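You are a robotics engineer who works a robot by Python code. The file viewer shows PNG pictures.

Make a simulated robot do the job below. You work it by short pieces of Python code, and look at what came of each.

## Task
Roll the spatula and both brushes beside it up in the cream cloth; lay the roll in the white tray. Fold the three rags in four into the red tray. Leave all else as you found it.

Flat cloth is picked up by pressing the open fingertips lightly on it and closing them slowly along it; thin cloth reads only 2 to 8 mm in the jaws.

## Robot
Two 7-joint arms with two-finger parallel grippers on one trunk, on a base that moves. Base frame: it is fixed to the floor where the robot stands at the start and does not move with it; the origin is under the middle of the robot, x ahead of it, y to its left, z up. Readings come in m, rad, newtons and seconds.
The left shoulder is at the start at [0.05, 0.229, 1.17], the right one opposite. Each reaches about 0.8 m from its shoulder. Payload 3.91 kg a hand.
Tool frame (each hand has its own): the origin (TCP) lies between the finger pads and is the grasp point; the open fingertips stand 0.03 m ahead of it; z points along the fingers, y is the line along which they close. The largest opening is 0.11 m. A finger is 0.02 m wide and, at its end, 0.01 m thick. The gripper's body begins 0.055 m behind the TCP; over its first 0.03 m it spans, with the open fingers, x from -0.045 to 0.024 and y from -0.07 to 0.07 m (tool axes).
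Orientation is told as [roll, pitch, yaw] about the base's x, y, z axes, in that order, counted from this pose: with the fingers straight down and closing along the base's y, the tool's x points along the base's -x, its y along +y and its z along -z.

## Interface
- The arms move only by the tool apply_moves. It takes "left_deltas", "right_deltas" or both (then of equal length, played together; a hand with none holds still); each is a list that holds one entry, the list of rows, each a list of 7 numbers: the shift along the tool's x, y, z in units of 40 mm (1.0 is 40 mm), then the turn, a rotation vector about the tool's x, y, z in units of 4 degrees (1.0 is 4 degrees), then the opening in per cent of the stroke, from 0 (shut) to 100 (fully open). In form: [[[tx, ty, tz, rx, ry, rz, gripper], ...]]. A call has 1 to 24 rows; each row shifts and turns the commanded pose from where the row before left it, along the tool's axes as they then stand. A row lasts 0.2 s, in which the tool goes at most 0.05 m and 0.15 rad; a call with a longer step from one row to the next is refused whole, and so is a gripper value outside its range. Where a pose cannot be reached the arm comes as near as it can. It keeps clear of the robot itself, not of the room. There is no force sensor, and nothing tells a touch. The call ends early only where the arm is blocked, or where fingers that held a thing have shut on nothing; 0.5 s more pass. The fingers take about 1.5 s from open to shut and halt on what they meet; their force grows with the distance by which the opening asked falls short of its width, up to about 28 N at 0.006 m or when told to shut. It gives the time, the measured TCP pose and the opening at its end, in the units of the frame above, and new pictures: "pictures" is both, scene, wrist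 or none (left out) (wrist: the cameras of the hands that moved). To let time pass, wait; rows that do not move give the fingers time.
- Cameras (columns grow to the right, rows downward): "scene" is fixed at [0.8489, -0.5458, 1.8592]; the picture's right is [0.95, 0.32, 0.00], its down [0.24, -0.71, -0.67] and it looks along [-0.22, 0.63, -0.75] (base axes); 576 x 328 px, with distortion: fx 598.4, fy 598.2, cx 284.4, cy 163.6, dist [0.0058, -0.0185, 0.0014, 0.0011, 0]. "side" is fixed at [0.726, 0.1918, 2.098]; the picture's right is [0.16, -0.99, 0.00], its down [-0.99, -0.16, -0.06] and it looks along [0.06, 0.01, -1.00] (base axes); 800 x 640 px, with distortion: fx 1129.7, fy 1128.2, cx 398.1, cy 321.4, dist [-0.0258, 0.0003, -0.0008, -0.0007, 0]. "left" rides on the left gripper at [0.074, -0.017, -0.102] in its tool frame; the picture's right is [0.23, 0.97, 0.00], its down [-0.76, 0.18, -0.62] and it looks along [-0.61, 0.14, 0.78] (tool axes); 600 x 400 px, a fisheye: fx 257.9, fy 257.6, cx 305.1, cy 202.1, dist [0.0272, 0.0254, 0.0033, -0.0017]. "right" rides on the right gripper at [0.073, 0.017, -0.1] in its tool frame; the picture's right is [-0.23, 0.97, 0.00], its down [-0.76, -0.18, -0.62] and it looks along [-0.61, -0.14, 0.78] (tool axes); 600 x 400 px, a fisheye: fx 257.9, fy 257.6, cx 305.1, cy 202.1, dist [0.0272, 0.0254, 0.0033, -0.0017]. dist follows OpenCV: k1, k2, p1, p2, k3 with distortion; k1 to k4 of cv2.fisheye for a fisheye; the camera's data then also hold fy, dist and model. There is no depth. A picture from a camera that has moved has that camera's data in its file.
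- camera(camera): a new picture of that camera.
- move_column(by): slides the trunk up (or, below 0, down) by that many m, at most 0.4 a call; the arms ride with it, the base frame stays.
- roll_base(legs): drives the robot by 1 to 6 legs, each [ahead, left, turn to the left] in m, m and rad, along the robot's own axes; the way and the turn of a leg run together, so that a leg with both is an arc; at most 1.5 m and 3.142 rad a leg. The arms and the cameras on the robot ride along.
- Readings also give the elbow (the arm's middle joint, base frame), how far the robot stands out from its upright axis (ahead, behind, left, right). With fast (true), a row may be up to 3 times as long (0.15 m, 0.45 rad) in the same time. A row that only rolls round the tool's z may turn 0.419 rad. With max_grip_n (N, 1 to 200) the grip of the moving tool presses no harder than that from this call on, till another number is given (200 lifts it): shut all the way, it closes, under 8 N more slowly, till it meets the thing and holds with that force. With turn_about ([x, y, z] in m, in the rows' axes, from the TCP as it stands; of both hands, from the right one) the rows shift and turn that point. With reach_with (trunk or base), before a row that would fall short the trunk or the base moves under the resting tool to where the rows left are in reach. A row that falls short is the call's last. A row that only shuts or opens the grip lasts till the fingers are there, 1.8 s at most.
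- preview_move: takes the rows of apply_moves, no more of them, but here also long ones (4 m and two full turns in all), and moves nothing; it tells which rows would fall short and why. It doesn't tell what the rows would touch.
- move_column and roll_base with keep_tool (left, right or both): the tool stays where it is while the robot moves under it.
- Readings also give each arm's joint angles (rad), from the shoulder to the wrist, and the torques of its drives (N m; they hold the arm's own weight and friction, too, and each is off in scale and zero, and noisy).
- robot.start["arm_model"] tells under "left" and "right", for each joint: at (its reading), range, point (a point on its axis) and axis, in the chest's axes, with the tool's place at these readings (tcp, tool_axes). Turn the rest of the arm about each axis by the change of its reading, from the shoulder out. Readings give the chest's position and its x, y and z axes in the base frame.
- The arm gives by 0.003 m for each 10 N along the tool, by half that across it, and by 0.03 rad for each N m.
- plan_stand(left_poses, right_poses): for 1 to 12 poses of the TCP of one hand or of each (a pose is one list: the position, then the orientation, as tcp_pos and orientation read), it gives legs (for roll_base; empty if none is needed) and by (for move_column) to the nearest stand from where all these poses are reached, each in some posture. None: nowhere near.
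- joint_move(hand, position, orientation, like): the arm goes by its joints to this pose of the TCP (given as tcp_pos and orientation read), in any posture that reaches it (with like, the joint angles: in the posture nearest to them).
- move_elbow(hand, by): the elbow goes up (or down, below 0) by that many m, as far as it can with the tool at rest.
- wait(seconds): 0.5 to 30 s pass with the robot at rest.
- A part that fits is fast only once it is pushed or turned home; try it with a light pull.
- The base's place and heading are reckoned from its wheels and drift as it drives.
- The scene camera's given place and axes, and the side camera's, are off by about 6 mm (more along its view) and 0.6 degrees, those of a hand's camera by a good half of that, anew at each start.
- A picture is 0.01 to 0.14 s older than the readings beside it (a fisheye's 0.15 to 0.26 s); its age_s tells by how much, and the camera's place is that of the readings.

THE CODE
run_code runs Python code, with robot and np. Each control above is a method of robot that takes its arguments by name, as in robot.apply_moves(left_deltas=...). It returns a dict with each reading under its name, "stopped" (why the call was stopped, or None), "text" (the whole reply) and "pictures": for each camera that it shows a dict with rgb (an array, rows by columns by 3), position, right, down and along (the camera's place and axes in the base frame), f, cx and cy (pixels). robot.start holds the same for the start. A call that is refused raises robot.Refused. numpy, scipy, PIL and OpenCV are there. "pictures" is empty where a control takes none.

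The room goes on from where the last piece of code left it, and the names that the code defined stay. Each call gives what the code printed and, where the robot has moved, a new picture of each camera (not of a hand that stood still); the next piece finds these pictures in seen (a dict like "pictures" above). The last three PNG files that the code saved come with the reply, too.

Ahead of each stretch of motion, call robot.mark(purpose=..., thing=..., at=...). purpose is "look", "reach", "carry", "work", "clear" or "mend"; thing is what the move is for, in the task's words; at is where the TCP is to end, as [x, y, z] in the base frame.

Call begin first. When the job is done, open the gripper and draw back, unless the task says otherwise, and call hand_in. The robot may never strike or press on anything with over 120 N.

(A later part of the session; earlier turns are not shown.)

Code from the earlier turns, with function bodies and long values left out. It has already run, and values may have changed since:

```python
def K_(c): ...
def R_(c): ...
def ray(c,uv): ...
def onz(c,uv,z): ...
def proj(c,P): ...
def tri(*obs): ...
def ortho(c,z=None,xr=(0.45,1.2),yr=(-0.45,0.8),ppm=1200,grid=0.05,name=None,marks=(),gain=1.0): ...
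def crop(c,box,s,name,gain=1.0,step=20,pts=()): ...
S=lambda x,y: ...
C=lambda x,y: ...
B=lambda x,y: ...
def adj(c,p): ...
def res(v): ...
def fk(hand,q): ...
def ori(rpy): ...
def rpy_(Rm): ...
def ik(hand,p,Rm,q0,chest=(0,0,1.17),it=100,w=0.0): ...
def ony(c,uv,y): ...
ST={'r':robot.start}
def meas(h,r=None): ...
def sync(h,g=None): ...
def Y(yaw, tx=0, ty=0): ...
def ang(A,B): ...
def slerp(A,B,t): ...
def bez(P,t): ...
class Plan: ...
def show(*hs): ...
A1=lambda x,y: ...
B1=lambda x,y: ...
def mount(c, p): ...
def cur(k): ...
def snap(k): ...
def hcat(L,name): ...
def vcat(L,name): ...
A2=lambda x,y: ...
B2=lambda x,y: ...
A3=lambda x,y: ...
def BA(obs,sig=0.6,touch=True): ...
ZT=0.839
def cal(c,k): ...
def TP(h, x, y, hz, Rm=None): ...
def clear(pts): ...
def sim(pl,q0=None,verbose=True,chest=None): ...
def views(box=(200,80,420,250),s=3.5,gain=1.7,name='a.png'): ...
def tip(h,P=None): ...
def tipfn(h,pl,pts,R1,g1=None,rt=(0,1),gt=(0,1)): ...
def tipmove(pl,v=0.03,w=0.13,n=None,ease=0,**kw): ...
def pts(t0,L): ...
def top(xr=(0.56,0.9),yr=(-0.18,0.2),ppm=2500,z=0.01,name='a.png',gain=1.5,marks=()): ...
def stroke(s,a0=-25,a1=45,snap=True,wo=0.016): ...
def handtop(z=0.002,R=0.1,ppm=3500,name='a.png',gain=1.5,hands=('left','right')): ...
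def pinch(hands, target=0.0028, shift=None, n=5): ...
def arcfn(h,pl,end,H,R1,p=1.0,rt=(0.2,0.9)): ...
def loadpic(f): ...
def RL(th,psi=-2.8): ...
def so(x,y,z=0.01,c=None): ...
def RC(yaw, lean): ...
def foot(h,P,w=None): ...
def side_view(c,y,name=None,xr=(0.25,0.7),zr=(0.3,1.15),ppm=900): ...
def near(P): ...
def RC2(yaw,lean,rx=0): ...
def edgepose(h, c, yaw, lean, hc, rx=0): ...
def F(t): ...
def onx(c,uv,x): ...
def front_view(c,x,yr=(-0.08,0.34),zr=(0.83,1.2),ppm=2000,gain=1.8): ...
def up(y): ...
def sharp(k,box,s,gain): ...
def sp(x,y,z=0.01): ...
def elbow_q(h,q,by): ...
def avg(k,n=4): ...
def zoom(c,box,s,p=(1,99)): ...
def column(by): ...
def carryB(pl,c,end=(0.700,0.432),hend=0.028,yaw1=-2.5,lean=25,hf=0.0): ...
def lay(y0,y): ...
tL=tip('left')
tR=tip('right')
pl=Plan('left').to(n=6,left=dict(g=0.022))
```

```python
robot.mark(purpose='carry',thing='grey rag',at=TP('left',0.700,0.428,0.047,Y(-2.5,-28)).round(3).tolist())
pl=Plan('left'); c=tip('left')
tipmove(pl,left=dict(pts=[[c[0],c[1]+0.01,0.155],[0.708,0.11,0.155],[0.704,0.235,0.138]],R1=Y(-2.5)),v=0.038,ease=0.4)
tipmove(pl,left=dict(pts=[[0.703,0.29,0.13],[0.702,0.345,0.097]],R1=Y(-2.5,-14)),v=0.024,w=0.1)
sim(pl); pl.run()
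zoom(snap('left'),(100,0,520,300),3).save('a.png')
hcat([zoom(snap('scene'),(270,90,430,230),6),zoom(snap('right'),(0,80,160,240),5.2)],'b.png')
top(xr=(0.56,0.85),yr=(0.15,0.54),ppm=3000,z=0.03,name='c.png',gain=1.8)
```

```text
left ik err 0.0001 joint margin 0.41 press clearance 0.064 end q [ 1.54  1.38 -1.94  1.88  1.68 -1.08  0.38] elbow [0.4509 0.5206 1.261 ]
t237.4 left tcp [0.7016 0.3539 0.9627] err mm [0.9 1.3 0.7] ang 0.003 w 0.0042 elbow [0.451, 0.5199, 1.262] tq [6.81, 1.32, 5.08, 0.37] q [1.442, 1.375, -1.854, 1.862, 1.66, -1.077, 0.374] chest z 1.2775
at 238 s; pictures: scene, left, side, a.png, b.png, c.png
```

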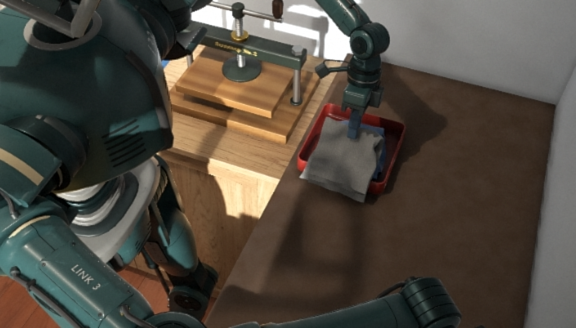

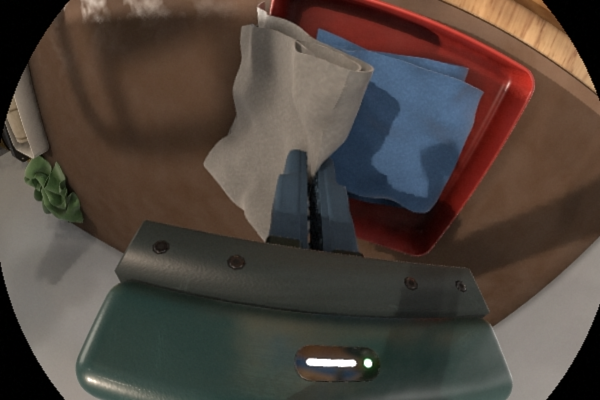

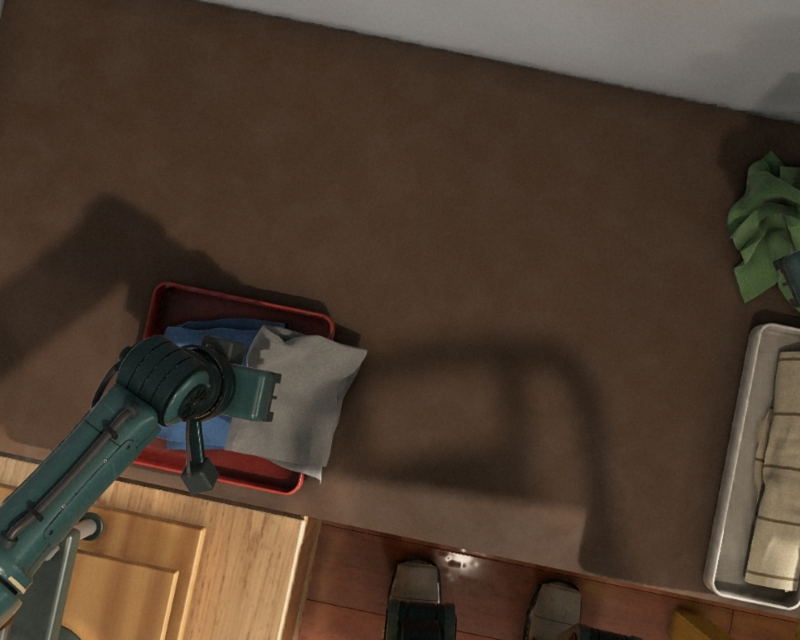

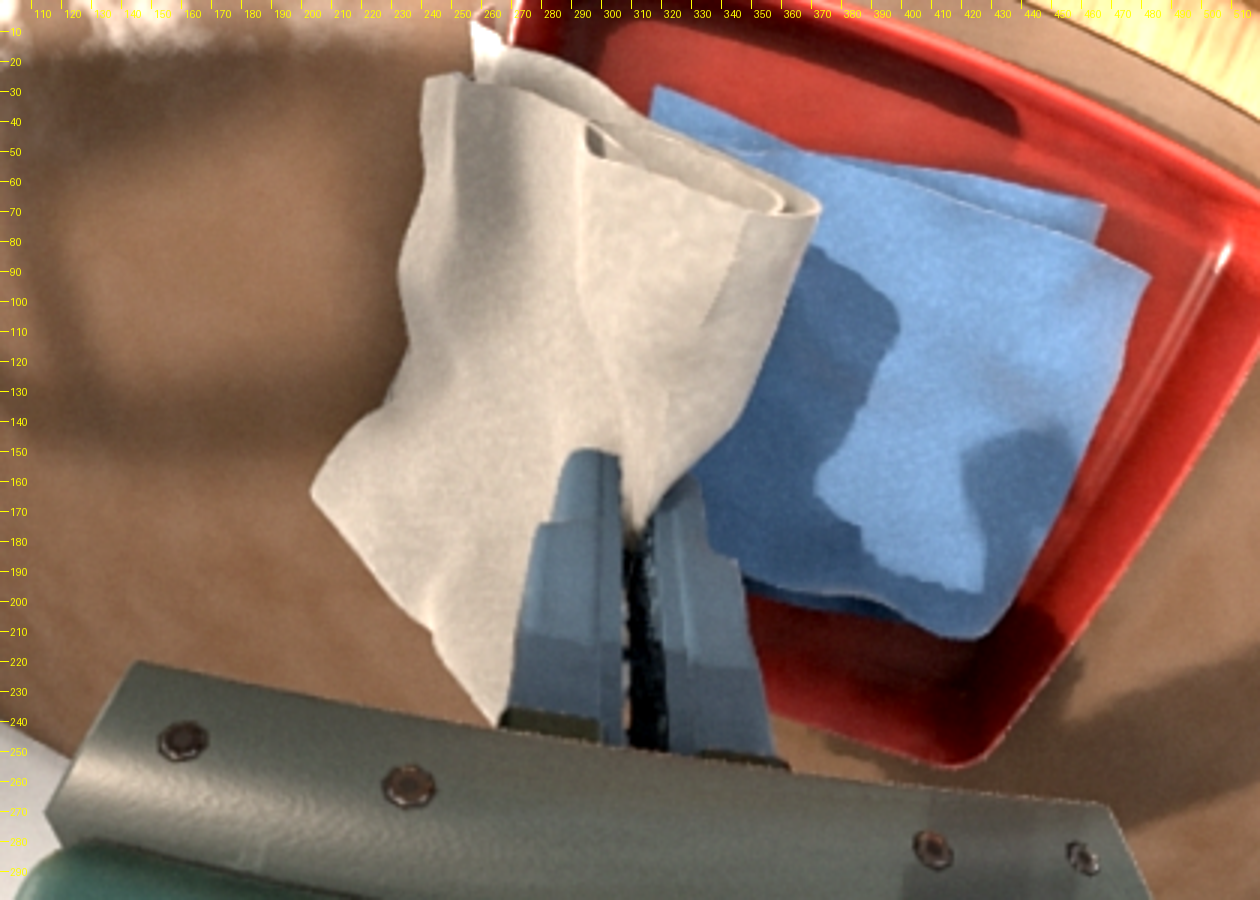

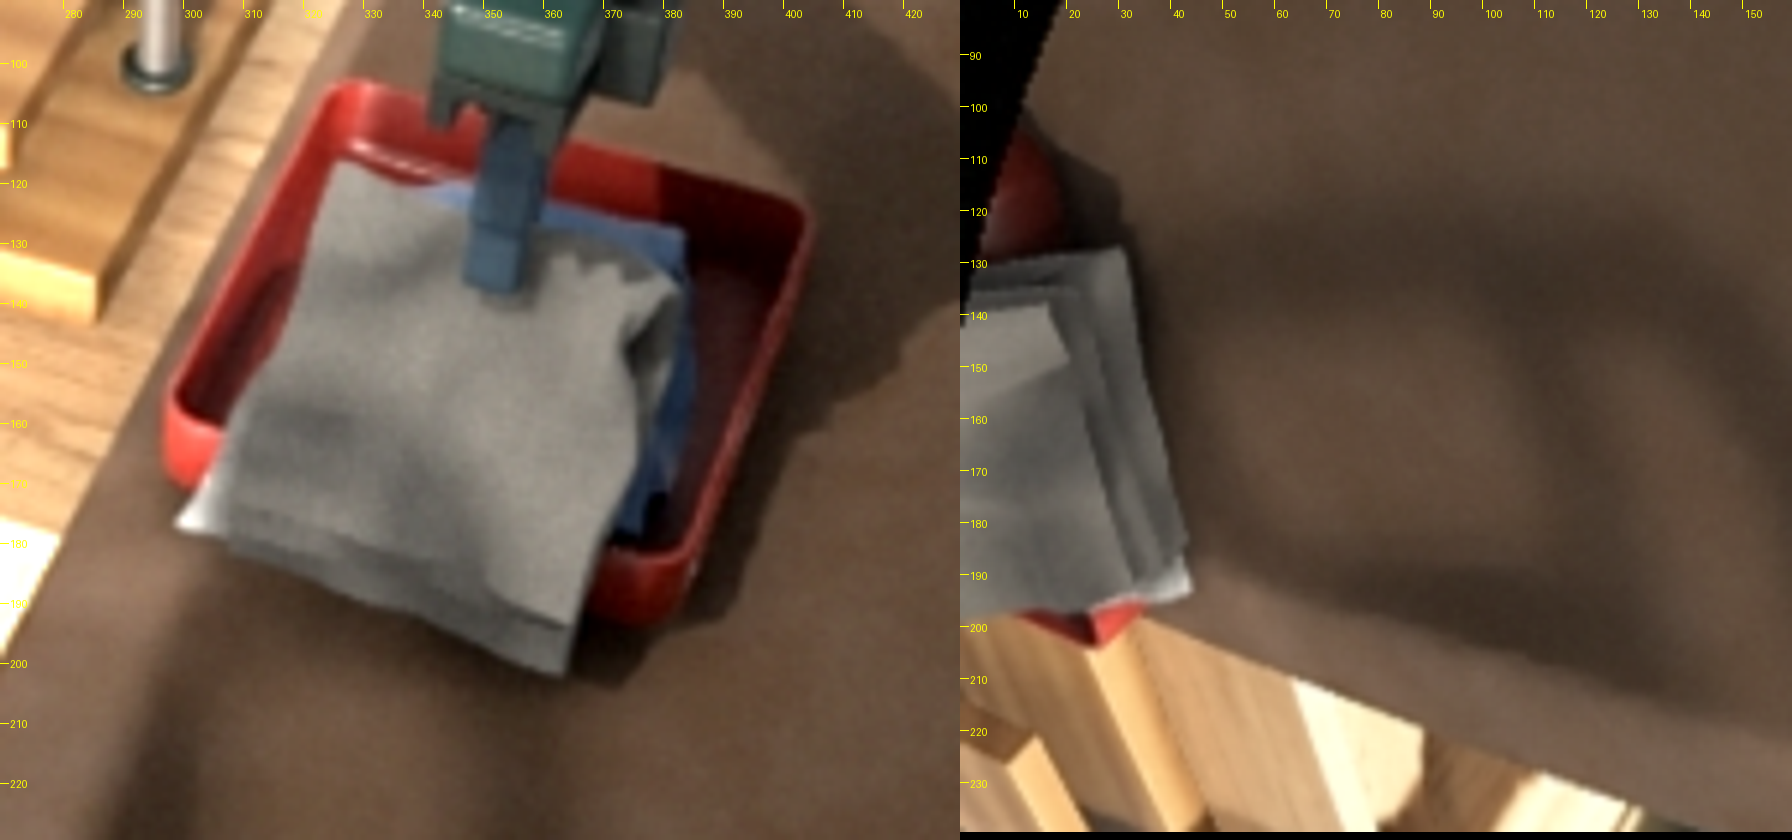

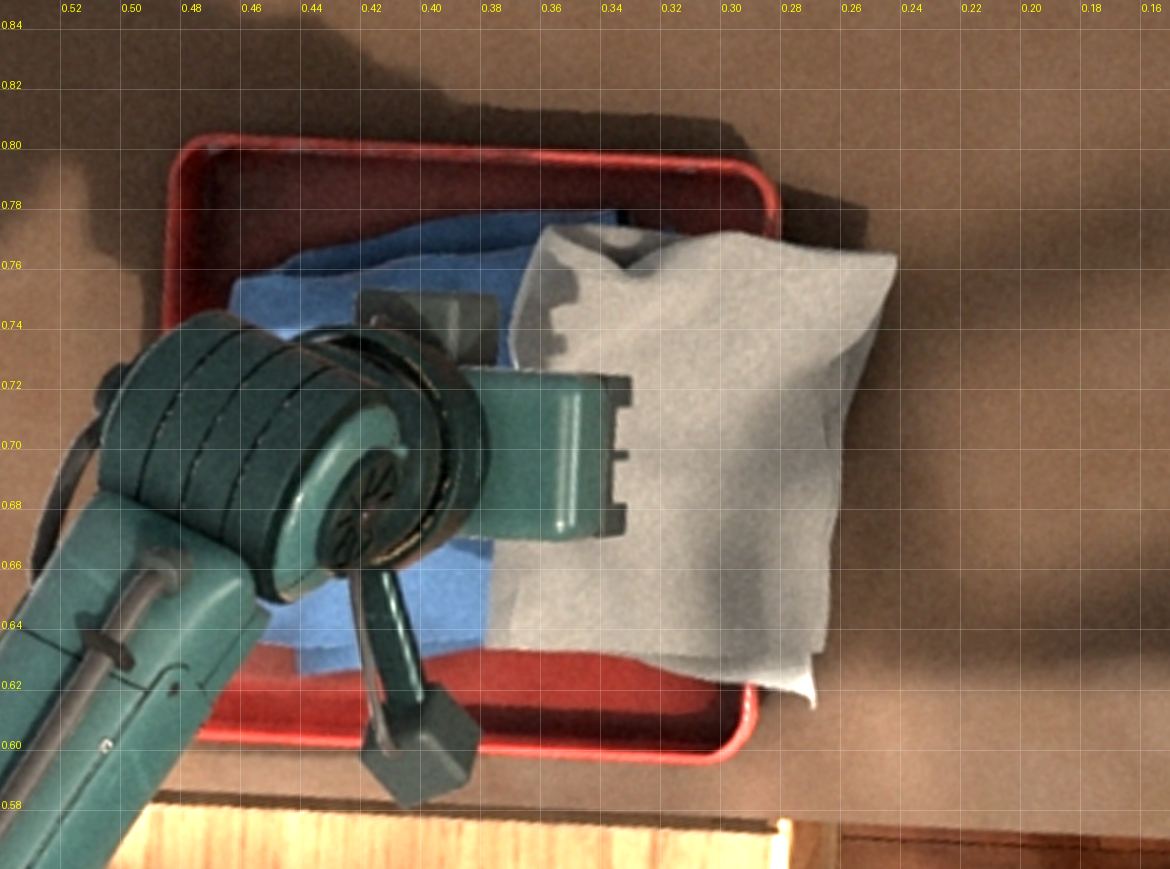

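```python
pl=Plan('left')
tipmove(pl,left=dict(pts=[[0.704,0.395,0.072],[0.705,0.430,0.046]],R1=Y(-1,-29)),v=0.022,w=0.1)
sim(pl); pl.run()
zoom(snap('left'),(100,0,520,300),3).save('a.png')
zoom(snap('scene'),(270,70,430,210),6).save('b.png')
top(xr=(0.56,0.85),yr=(0.22,0.54),ppm=3000,z=0.03,name='c.png',gain=1.8)
```

```text
left ik err 0.0002 joint margin 0.63 press clearance 0.039 end q [ 1.25  1.34 -1.86  1.35  2.23 -1.05 -0.34] elbow [0.4562 0.5175 1.244 ]
t239.2 left tcp [0.7048 0.4453 0.9092] err mm [1.1 0.4 1.1] ang 0.009 w 0.0042 elbow [0.4531, 0.5188, 1.2389] tq [7.65, 4.74, 4.86, -0.96] q [1.25, 1.356, -1.836, 1.365, 2.217, -1.065, -0.332] chest z 1.2707
at 239 s; pictures: scene, left, side, a.png, b.png, c.png
```

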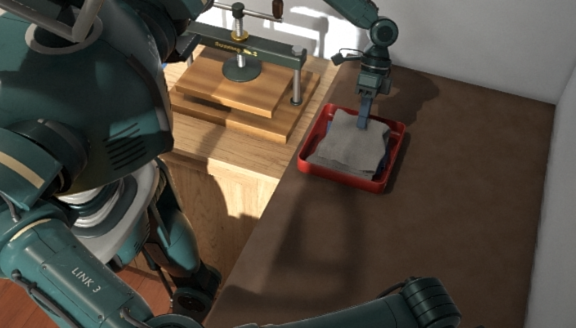

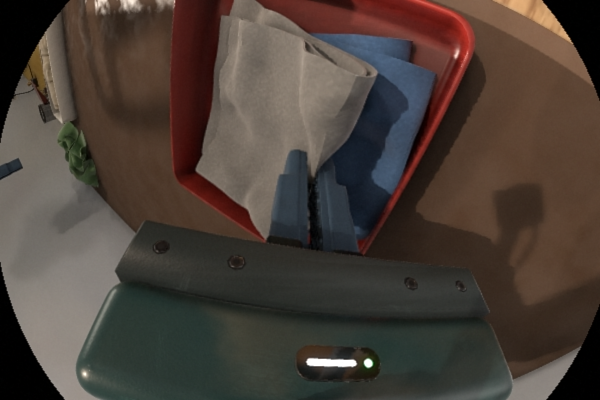

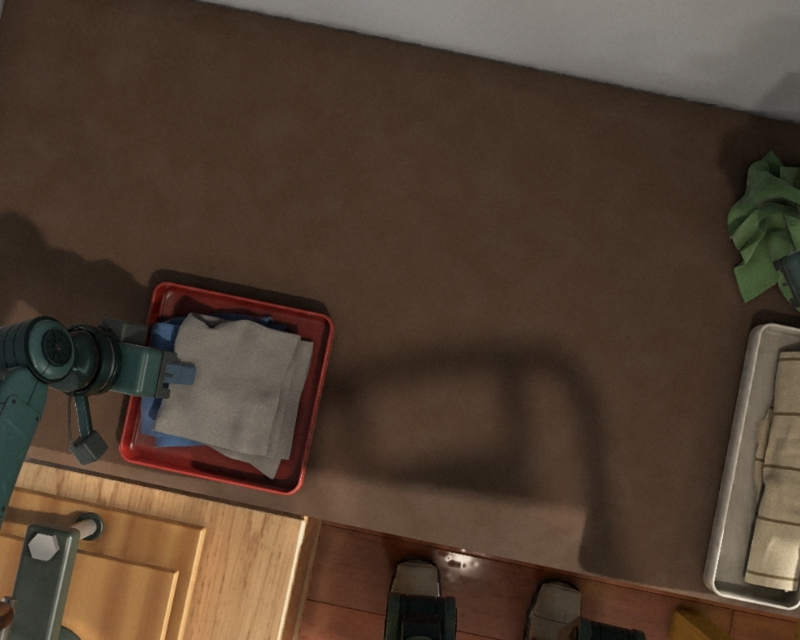

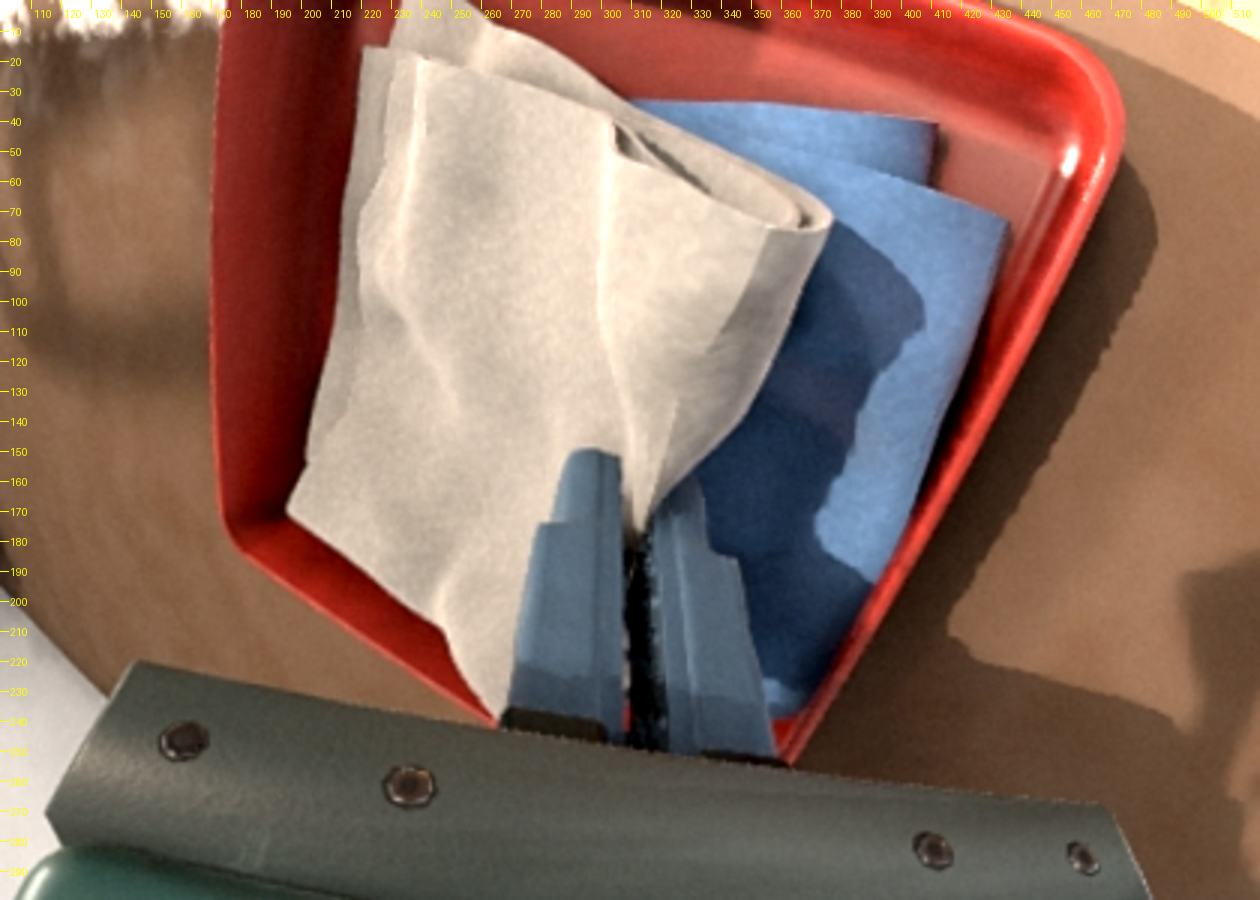

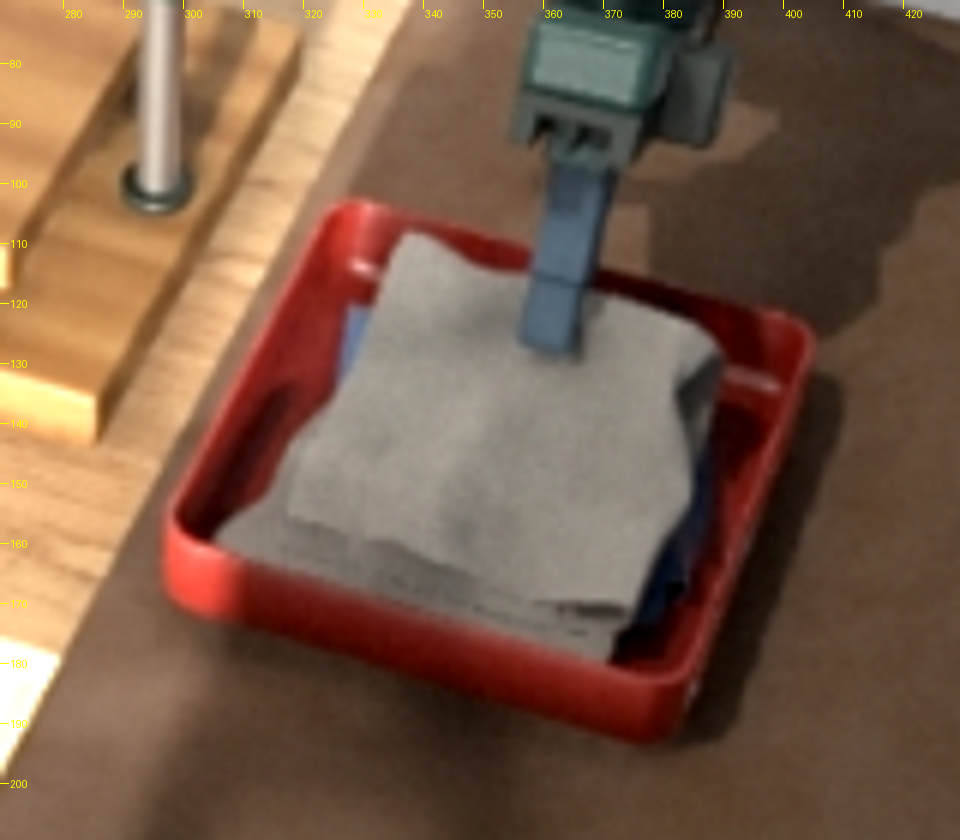

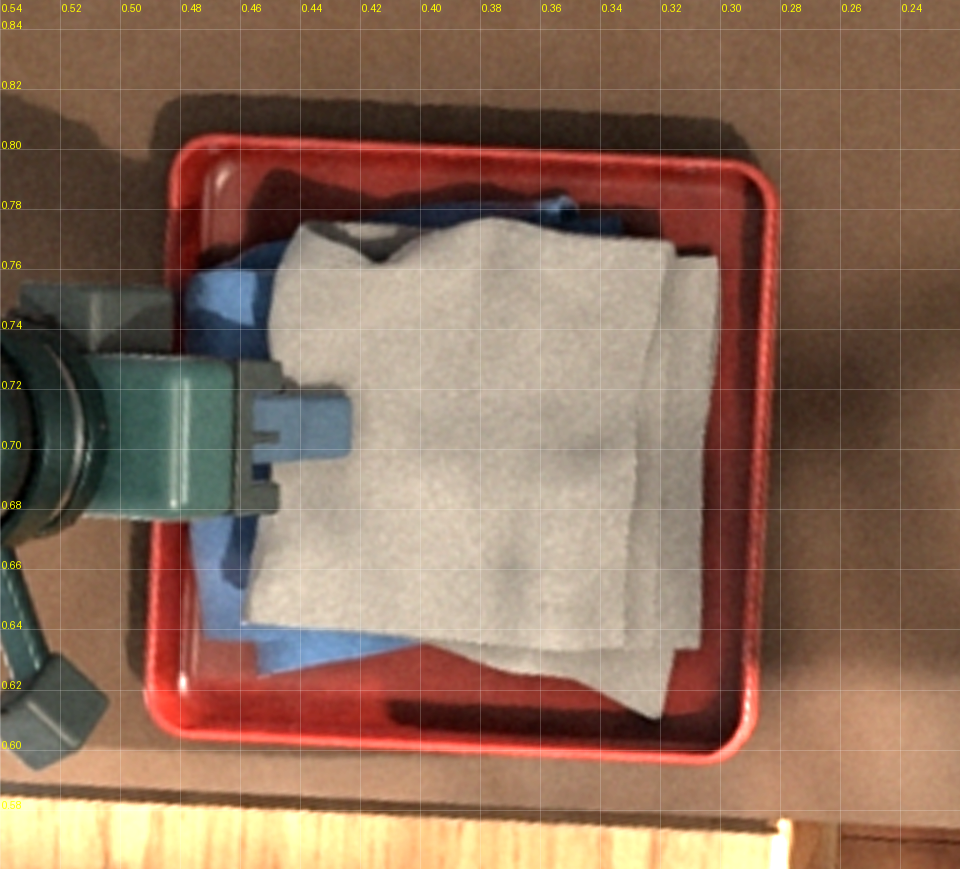

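```python
robot.mark(purpose='clear',thing='grey rag',at=TP('left',0.72,0.44,0.115).round(3).tolist())
pl=Plan('left')
tipmove(pl,left=dict(pts=[[0.705,0.431,0.036]],R1=Y(-1,-33)),n=1)
tipmove(pl,left=dict(pts=[[0.705,0.436,0.040]],R1=Y(-1,-33),g1=0.026),n=3)
tipmove(pl,left=dict(pts=[[0.705,0.462,0.075],[0.708,0.465,0.10],[0.72,0.44,0.115]],R1=Y(-1,-10),rt=(0.4,1)),v=0.025)
sim(pl); pl.run()
zoom(snap('left'),(100,0,520,300),3).save('a.png')
zoom(snap('scene'),(270,70,430,210),6).save('b.png')
top(xr=(0.56,0.85),yr=(0.22,0.54),ppm=3000,z=0.03,name='c.png',gain=1.8)
```

```text
left ik err 0.0001 joint margin 0.53 press clearance 0.029 end q [ 1.48  1.43 -1.79  1.65  1.71 -1.22  0.15] elbow [0.4363 0.5241 1.2605]
t241.5 left tcp [0.7204 0.4461 0.9811] err mm [1.7 0.6 0.7] ang 0.007 w 0.0256 elbow [0.437, 0.5239, 1.2579] tq [7.48, 1.38, 5.95, -0.94] q [1.433, 1.424, -1.74, 1.646, 1.702, -1.234, 0.152] chest z 1.2707
at 242 s; pictures: scene, left, side, a.png, b.png, c.png
```

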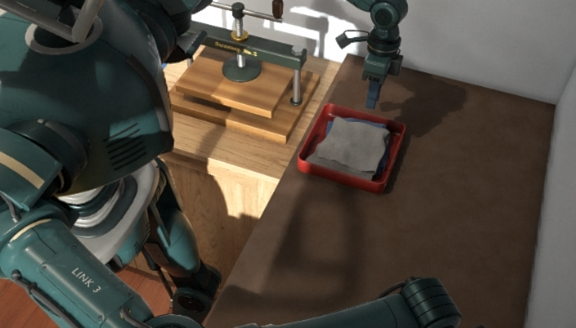

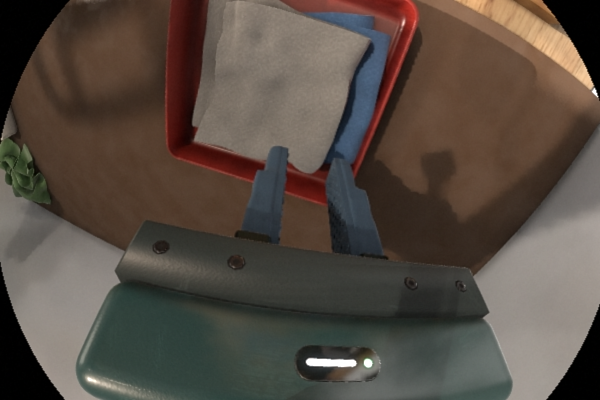

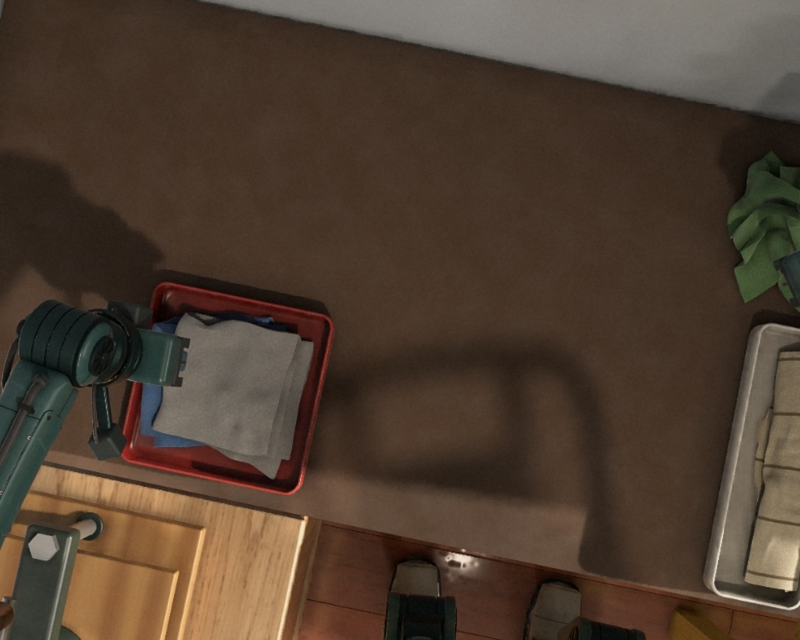

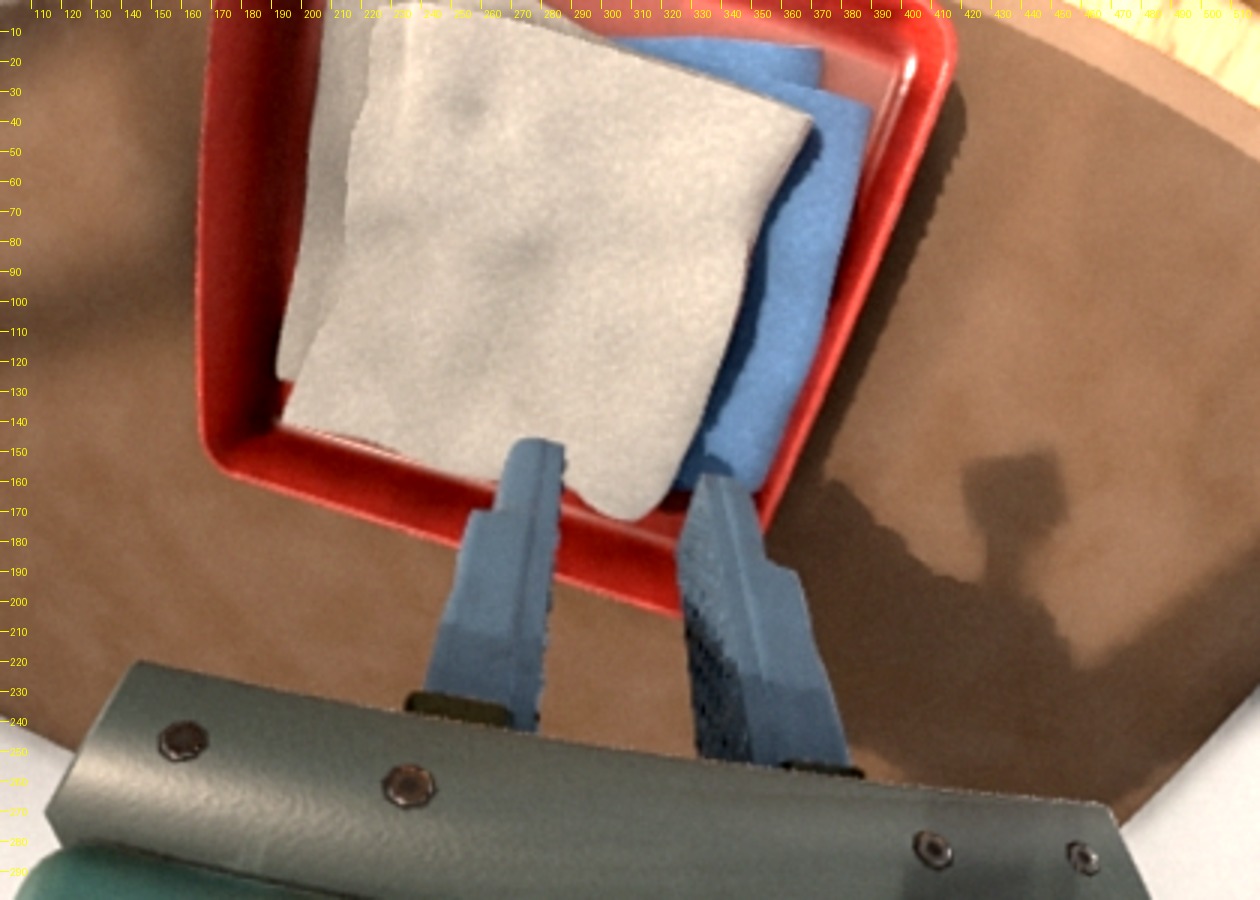

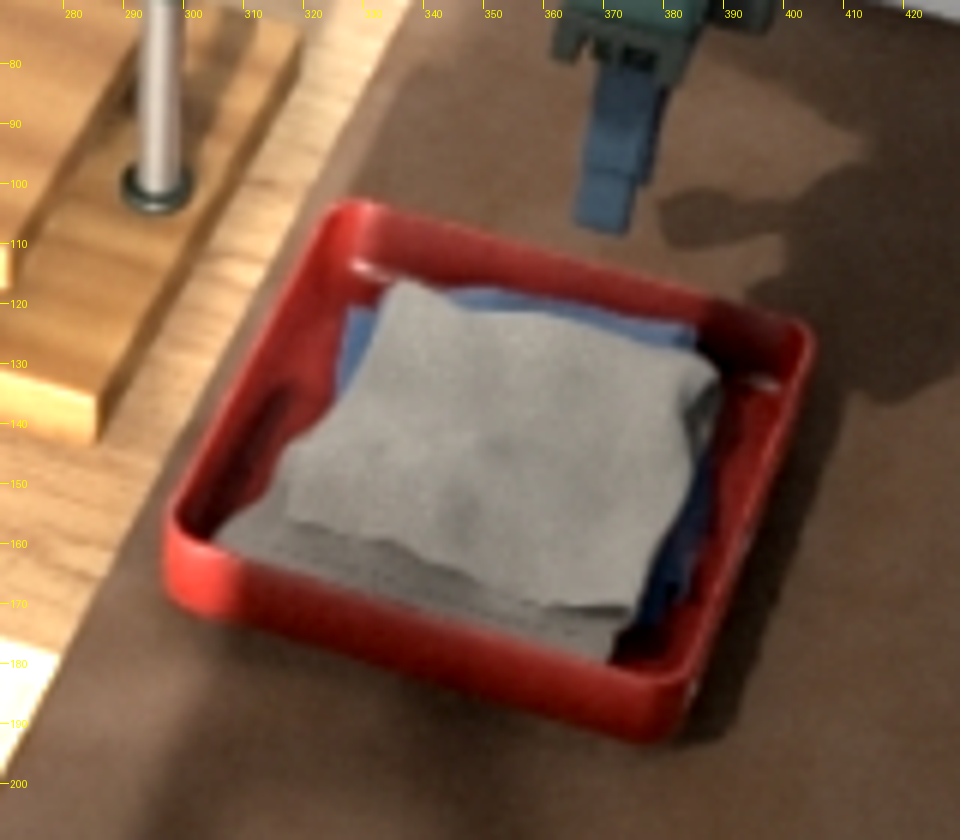

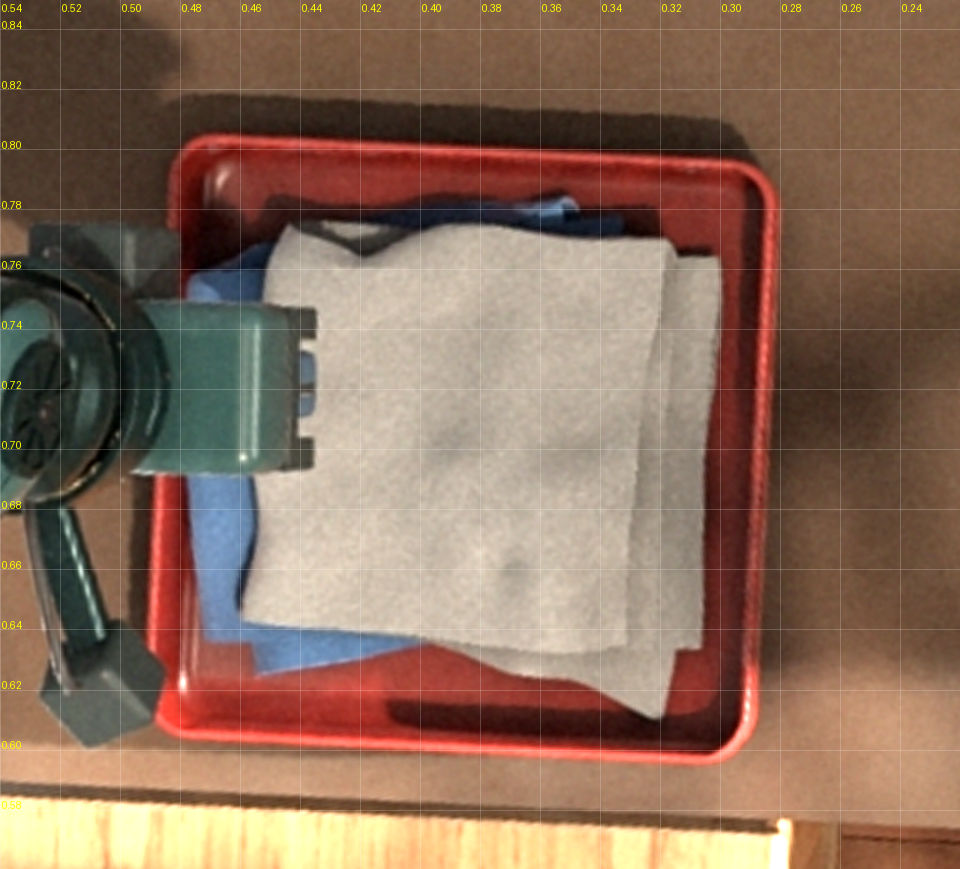

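```python
cR=avg('right')
ortho(cR,z=ZT+0.004,xr=(0.83,1.08),yr=(-0.34,-0.10),ppm=4500,grid=0.02,gain=2.0,name='a.png')
zoom(cR,(260,0,480,160),6).save('b.png')
cS=avg('side'); p,e_=tri((cR,(290,110)),(cS,sp(0.883,-0.1665,0.005))); print(p-[0,0,ZT],e_)
print(tip('right'),tip('left'))
```

```text
[ 0.8826 -0.1654  0.0086] [2.070427656021275e-05, 2.070427656013216e-05]
[ 0.9025 -0.1761  0.1581] [0.72  0.44  0.115]
at 242 s; pictures: a.png, b.png
```

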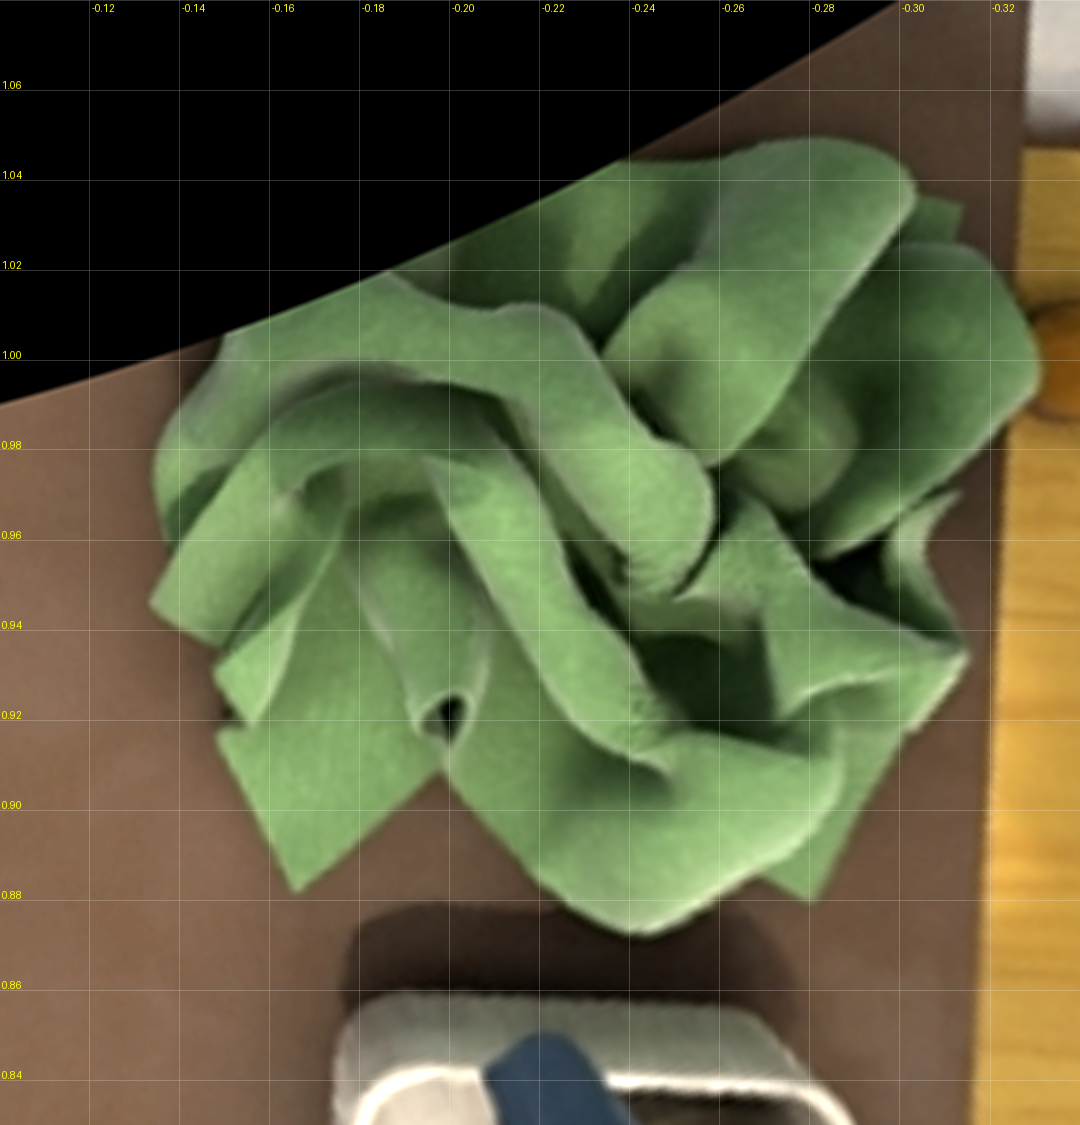

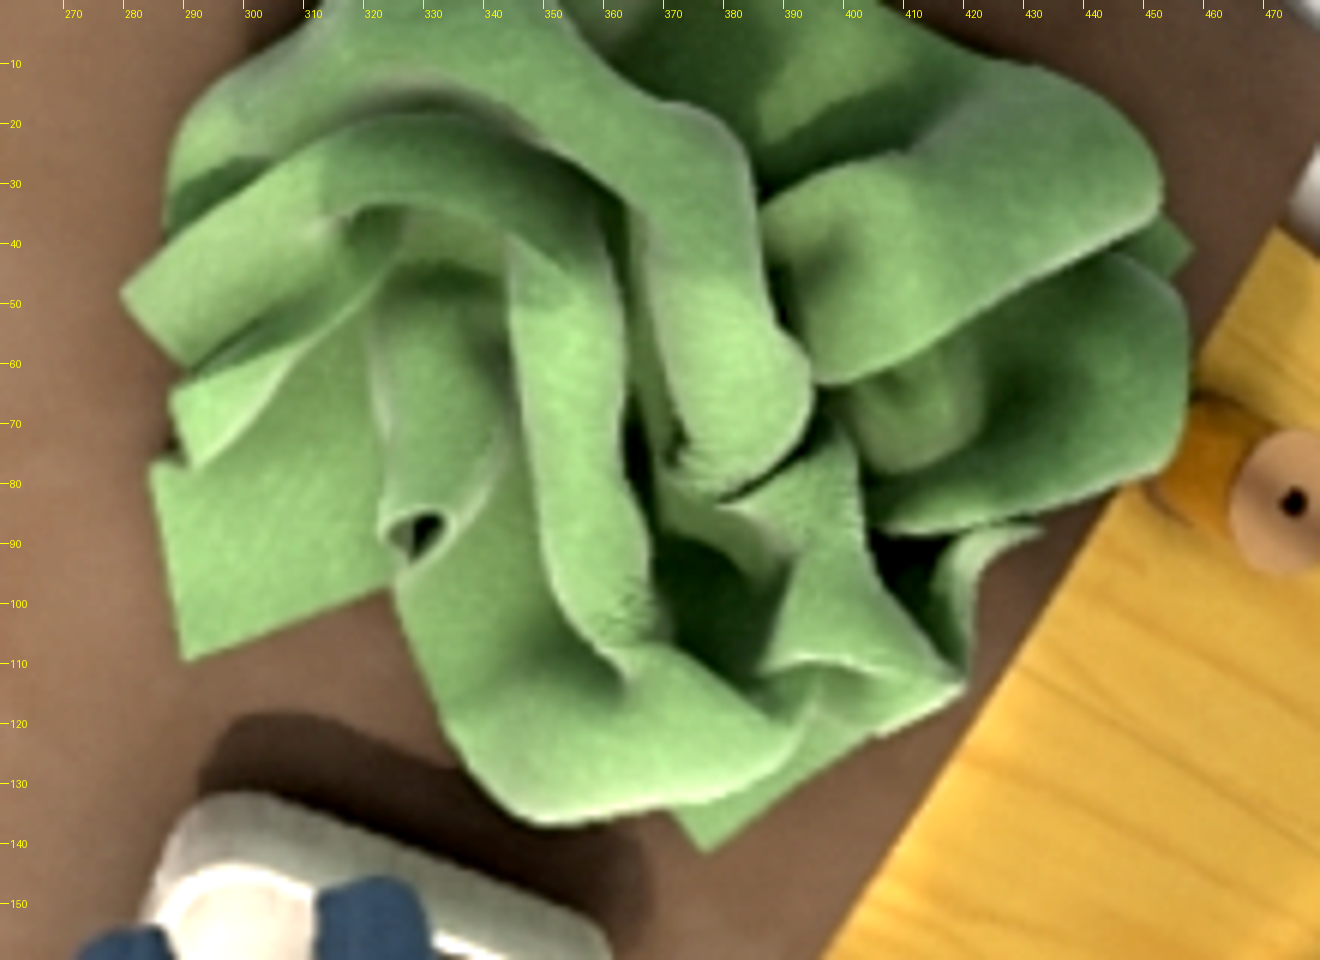

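```python
ch=np.array(ST['r']['chest position'])
for w_ in [(0.80,0.34),(0.84,0.34),(0.86,0.33),(0.88,0.32)]:
    pl=Plan('left'); tipmove(pl,left=dict(pts=[[w_[0],w_[1],0.175]],R1=Y(0),g1=0.031),v=0.045); q=sim(pl,verbose=False)
    p2=Plan('left'); p2.P['left']=[(TP('left',*w_,0.075),Y(0),0.03)]; tipmove(p2,left=dict(pts=[[0.80,0.2,0.07],[0.765,0.14,0.03]],R1=Y(0)))
    print(w_,end=' '); sim(p2,q0=q,chest=ch-[0,0,0.1])
p2=Plan('right'); p2.P['right']=[(TP('right',0.909,-0.172,0.0),Y(-148),0.014)]
tipmove(p2,right=dict(pts=[[0.915,-0.05,0],[0.87,0.06,0],[0.765,0.135,0.0]],R1=Y(-178)),v=0.025)
sim(p2,chest=ch-[0,0,0.1]); print(np.round([tip('right',b) for b in p2.P['right']],3)[::2])
```

```text
(0.8, 0.34) left ik err 0.0001 joint margin 0.56 press clearance 0.011 end q [ 1.48  0.68 -1.73  1.82  1.45 -1.38  1.15] elbow [0.625  0.4004 1.1454]
(0.84, 0.34) left ik err 0.0002 joint margin 0.56 press clearance 0.044 end q [ 1.49  0.68 -1.74  1.82  1.46 -1.37  1.15] elbow [0.6253 0.4002 1.1472]
(0.86, 0.33) left ik err 0.0002 joint margin 0.56 press clearance 0.066 end q [ 1.5   0.68 -1.75  1.82  1.46 -1.37  1.15] elbow [0.6256 0.4    1.1486]
(0.88, 0.32) left ik err 0.0000 joint margin 0.56 press clearance 0.083 end q [ 1.5   0.68 -1.75  1.82  1.46 -1.36  1.15] elbow [0.6258 0.3998 1.1496]
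right ik err 0.0001 joint margin 0.15 press clearance 9.000 end q [ 1.42 -0.25 -1.76  1.01 -1.62  1.37  1.24] elbow [ 0.6646 -0.1414  1.1226]
[[ 0.909 -0.172  0.   ]
 [ 0.909 -0.125  0.   ]
 [ 0.903 -0.078  0.   ]
 [ 0.891 -0.032  0.   ]
 [ 0.873  0.011  0.   ]
 [ 0.848  0.052  0.   ]
 [ 0.818  0.089  0.   ]
 [ 0.784  0.121  0.   ]]
at 242 s; pictures: none, as the robot has not moved
```

```python
robot.mark(purpose='reach',thing='green rag',at=TP('right',0.909,-0.172,0.0).round(3).tolist())
pl=Plan('left','right')
tipmove(pl,left=dict(pts=[[0.78,0.39,0.15],[0.85,0.335,0.165]],R1=Y(0),g1=0.031),right=dict(pts=[[0.909,-0.172,0.13]],R1=Y(-148)),v=0.045,ease=0.4)
sim(pl); pl.run(); column(-0.10)
pl=Plan('right'); tipmove(pl,right=dict(pts=[[0.909,-0.172,0.008]],R1=Y(-148)),n=1); tipmove(pl,right=dict(pts=[[0.909,-0.172,-0.002]],R1=Y(-148)),n=1); pl.run()
zoom(snap('right'),(200,60,420,230),5).save('a.png')
```

```text
left ik err 0.0001 joint margin 0.58 press clearance 0.060 end q [ 1.55  0.92 -1.7   1.41  1.58 -1.42  0.48] elbow [0.5762 0.4551 1.2644]
right ik err 0.0002 joint margin 0.58 press clearance 9.000 end q [ 1.5   0.39 -1.72  1.05 -1.54  1.39  0.1 ] elbow [ 0.6664 -0.338   1.2457]
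t243.1 left tcp [0.8494 0.3359 1.0321] err mm [0.7 0.6 1.2] ang 0.004 w 0.0317 elbow [0.5769, 0.454, 1.273] tq [12.35, 0.32, 4.99, -0.8] q [1.6, 0.918, -1.773, 1.401, 1.62, -1.395, 0.475] chest z 1.2714
t243.1 right tcp [ 0.9118 -0.1729  1.0021] err mm [-0.1  0.1  1. ] ang 0.008 w 0.0137 elbow [0.6659, -0.337, 1.246] tq [14.37, 1.09, 4.93, -0.17] q [1.496, 0.389, -1.716, 1.044, -1.545, 1.389, 0.094] chest z 1.2714
None [0.3232, -0.009, 1.1726] [0.8492, 0.3354, 0.932] [0.912, -0.1734, 0.9024] 0.0317 0.0137
left diff to shifted cmd [0.0005 0.0001 0.0011]
right diff to shifted cmd [ 0.0001 -0.0004  0.0013]
t245.6 right tcp [ 0.9124 -0.1728  0.8728] err mm [0.5 0.2 3.7] ang 0.005 w 0.0137 elbow [0.666, -0.3309, 1.1299] tq [10.8, -0.1, 2.98, 0.98] q [1.435, 0.368, -1.712, 0.995, -1.571, 1.34, 0.08] chest z 1.1729
at 246 s; pictures: scene, right, left, side, a.png
```

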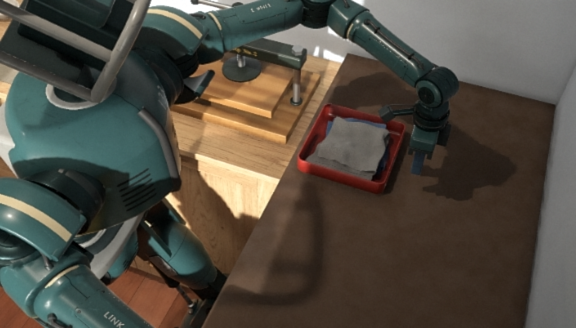

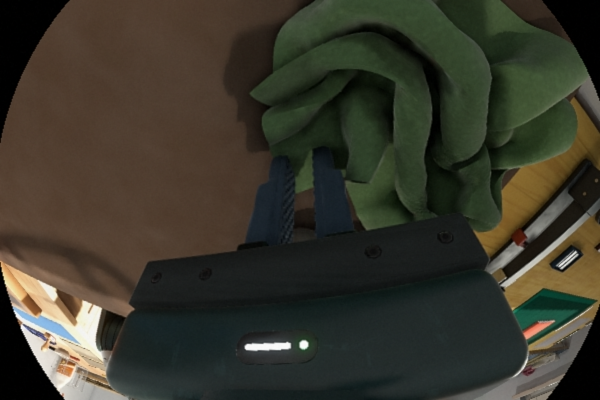

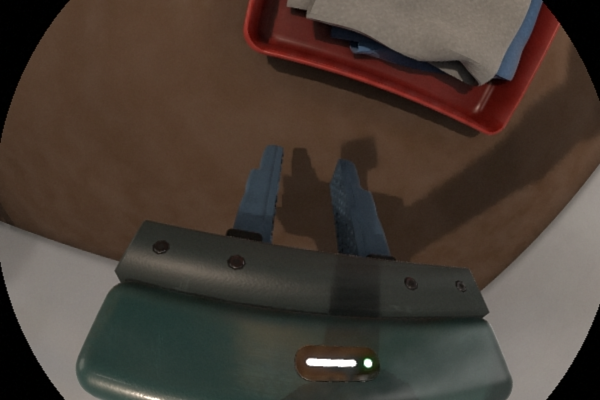

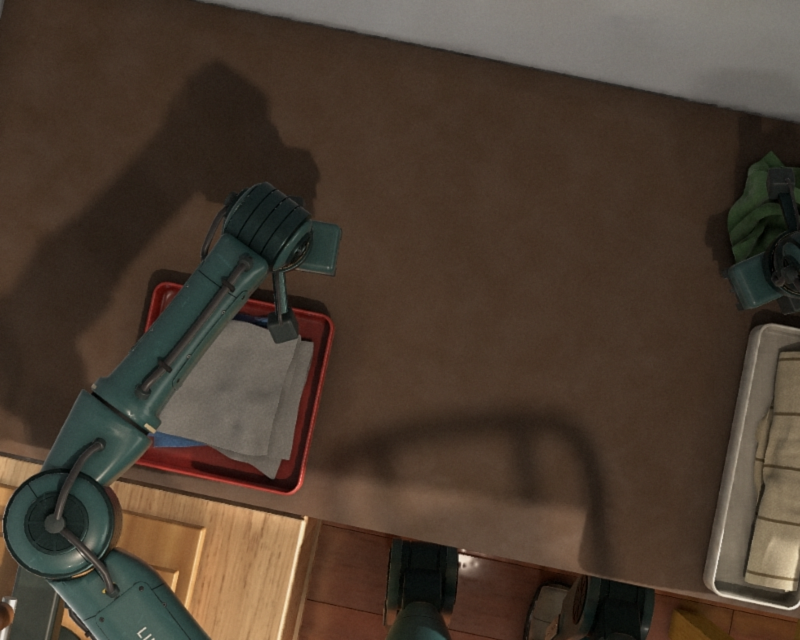

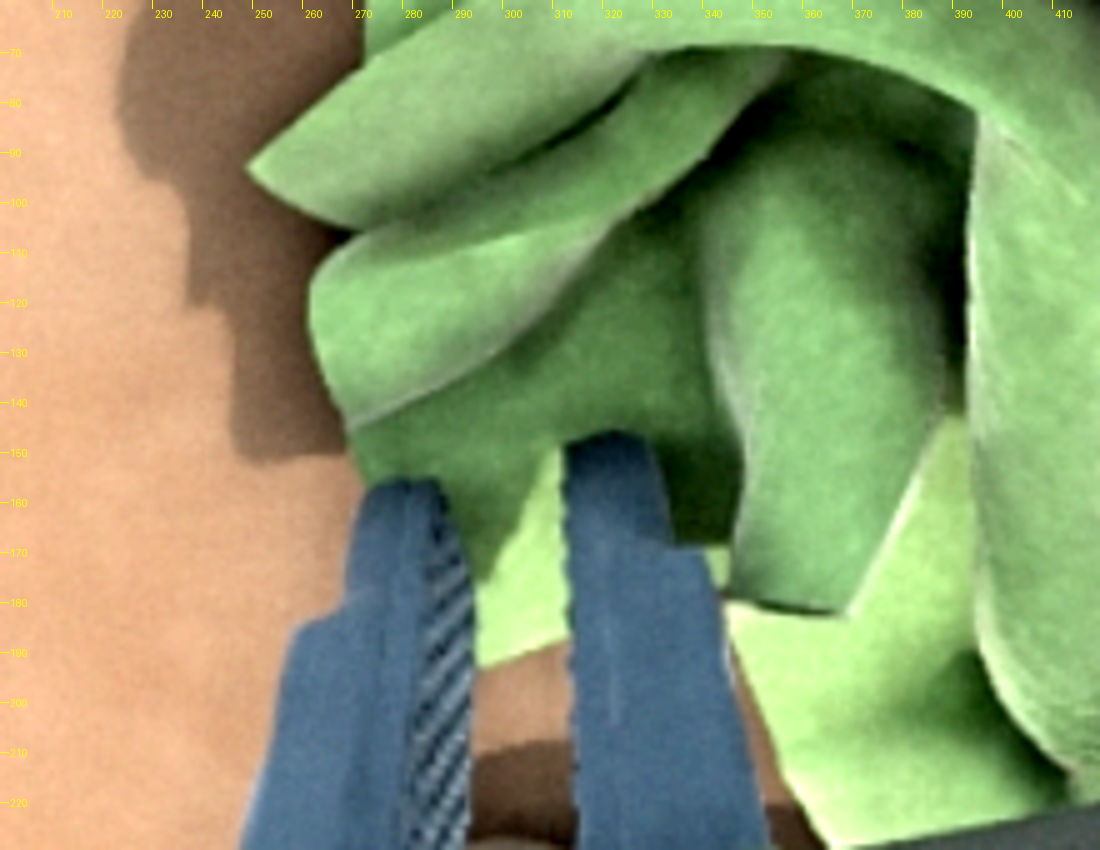

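```python
robot.mark(purpose='work',thing='green rag: draw it out flat',at=TP('right',0.765,0.135,0.0).round(3).tolist())
full=Plan('right')
tipmove(full,right=dict(pts=[[0.915,-0.05,-0.0015],[0.885,0.06,-0.0015],[0.770,0.140,-0.0015]],R1=Y(-176)),v=0.025,ease=0.4)
n=len(full.P['right']); k=int(n*0.6); print(n,k,tip('right',full.P['right'][k]))
pl=Plan('right'); pl.P['right']=full.P['right'][:k+1]; pl.run()
top(xr=(0.66,1.1),yr=(-0.22,0.26),ppm=2500,z=0.005,name='a.png',gain=1.9)
```

```text
17 10 [ 0.8605  0.0475 -0.0015]
t248.0 right tcp [0.8643 0.0461 0.8727] err mm [ 0.9 -0.4  3.1] ang 0.008 w 0.0137 elbow [0.6738, -0.1791, 1.122] tq [12.09, -0.77, 3.8, 0.79] q [1.414, -0.127, -1.716, 0.801, -1.602, 1.37, 0.707] chest z 1.1727
at 248 s; pictures: scene, right, side, a.png
```

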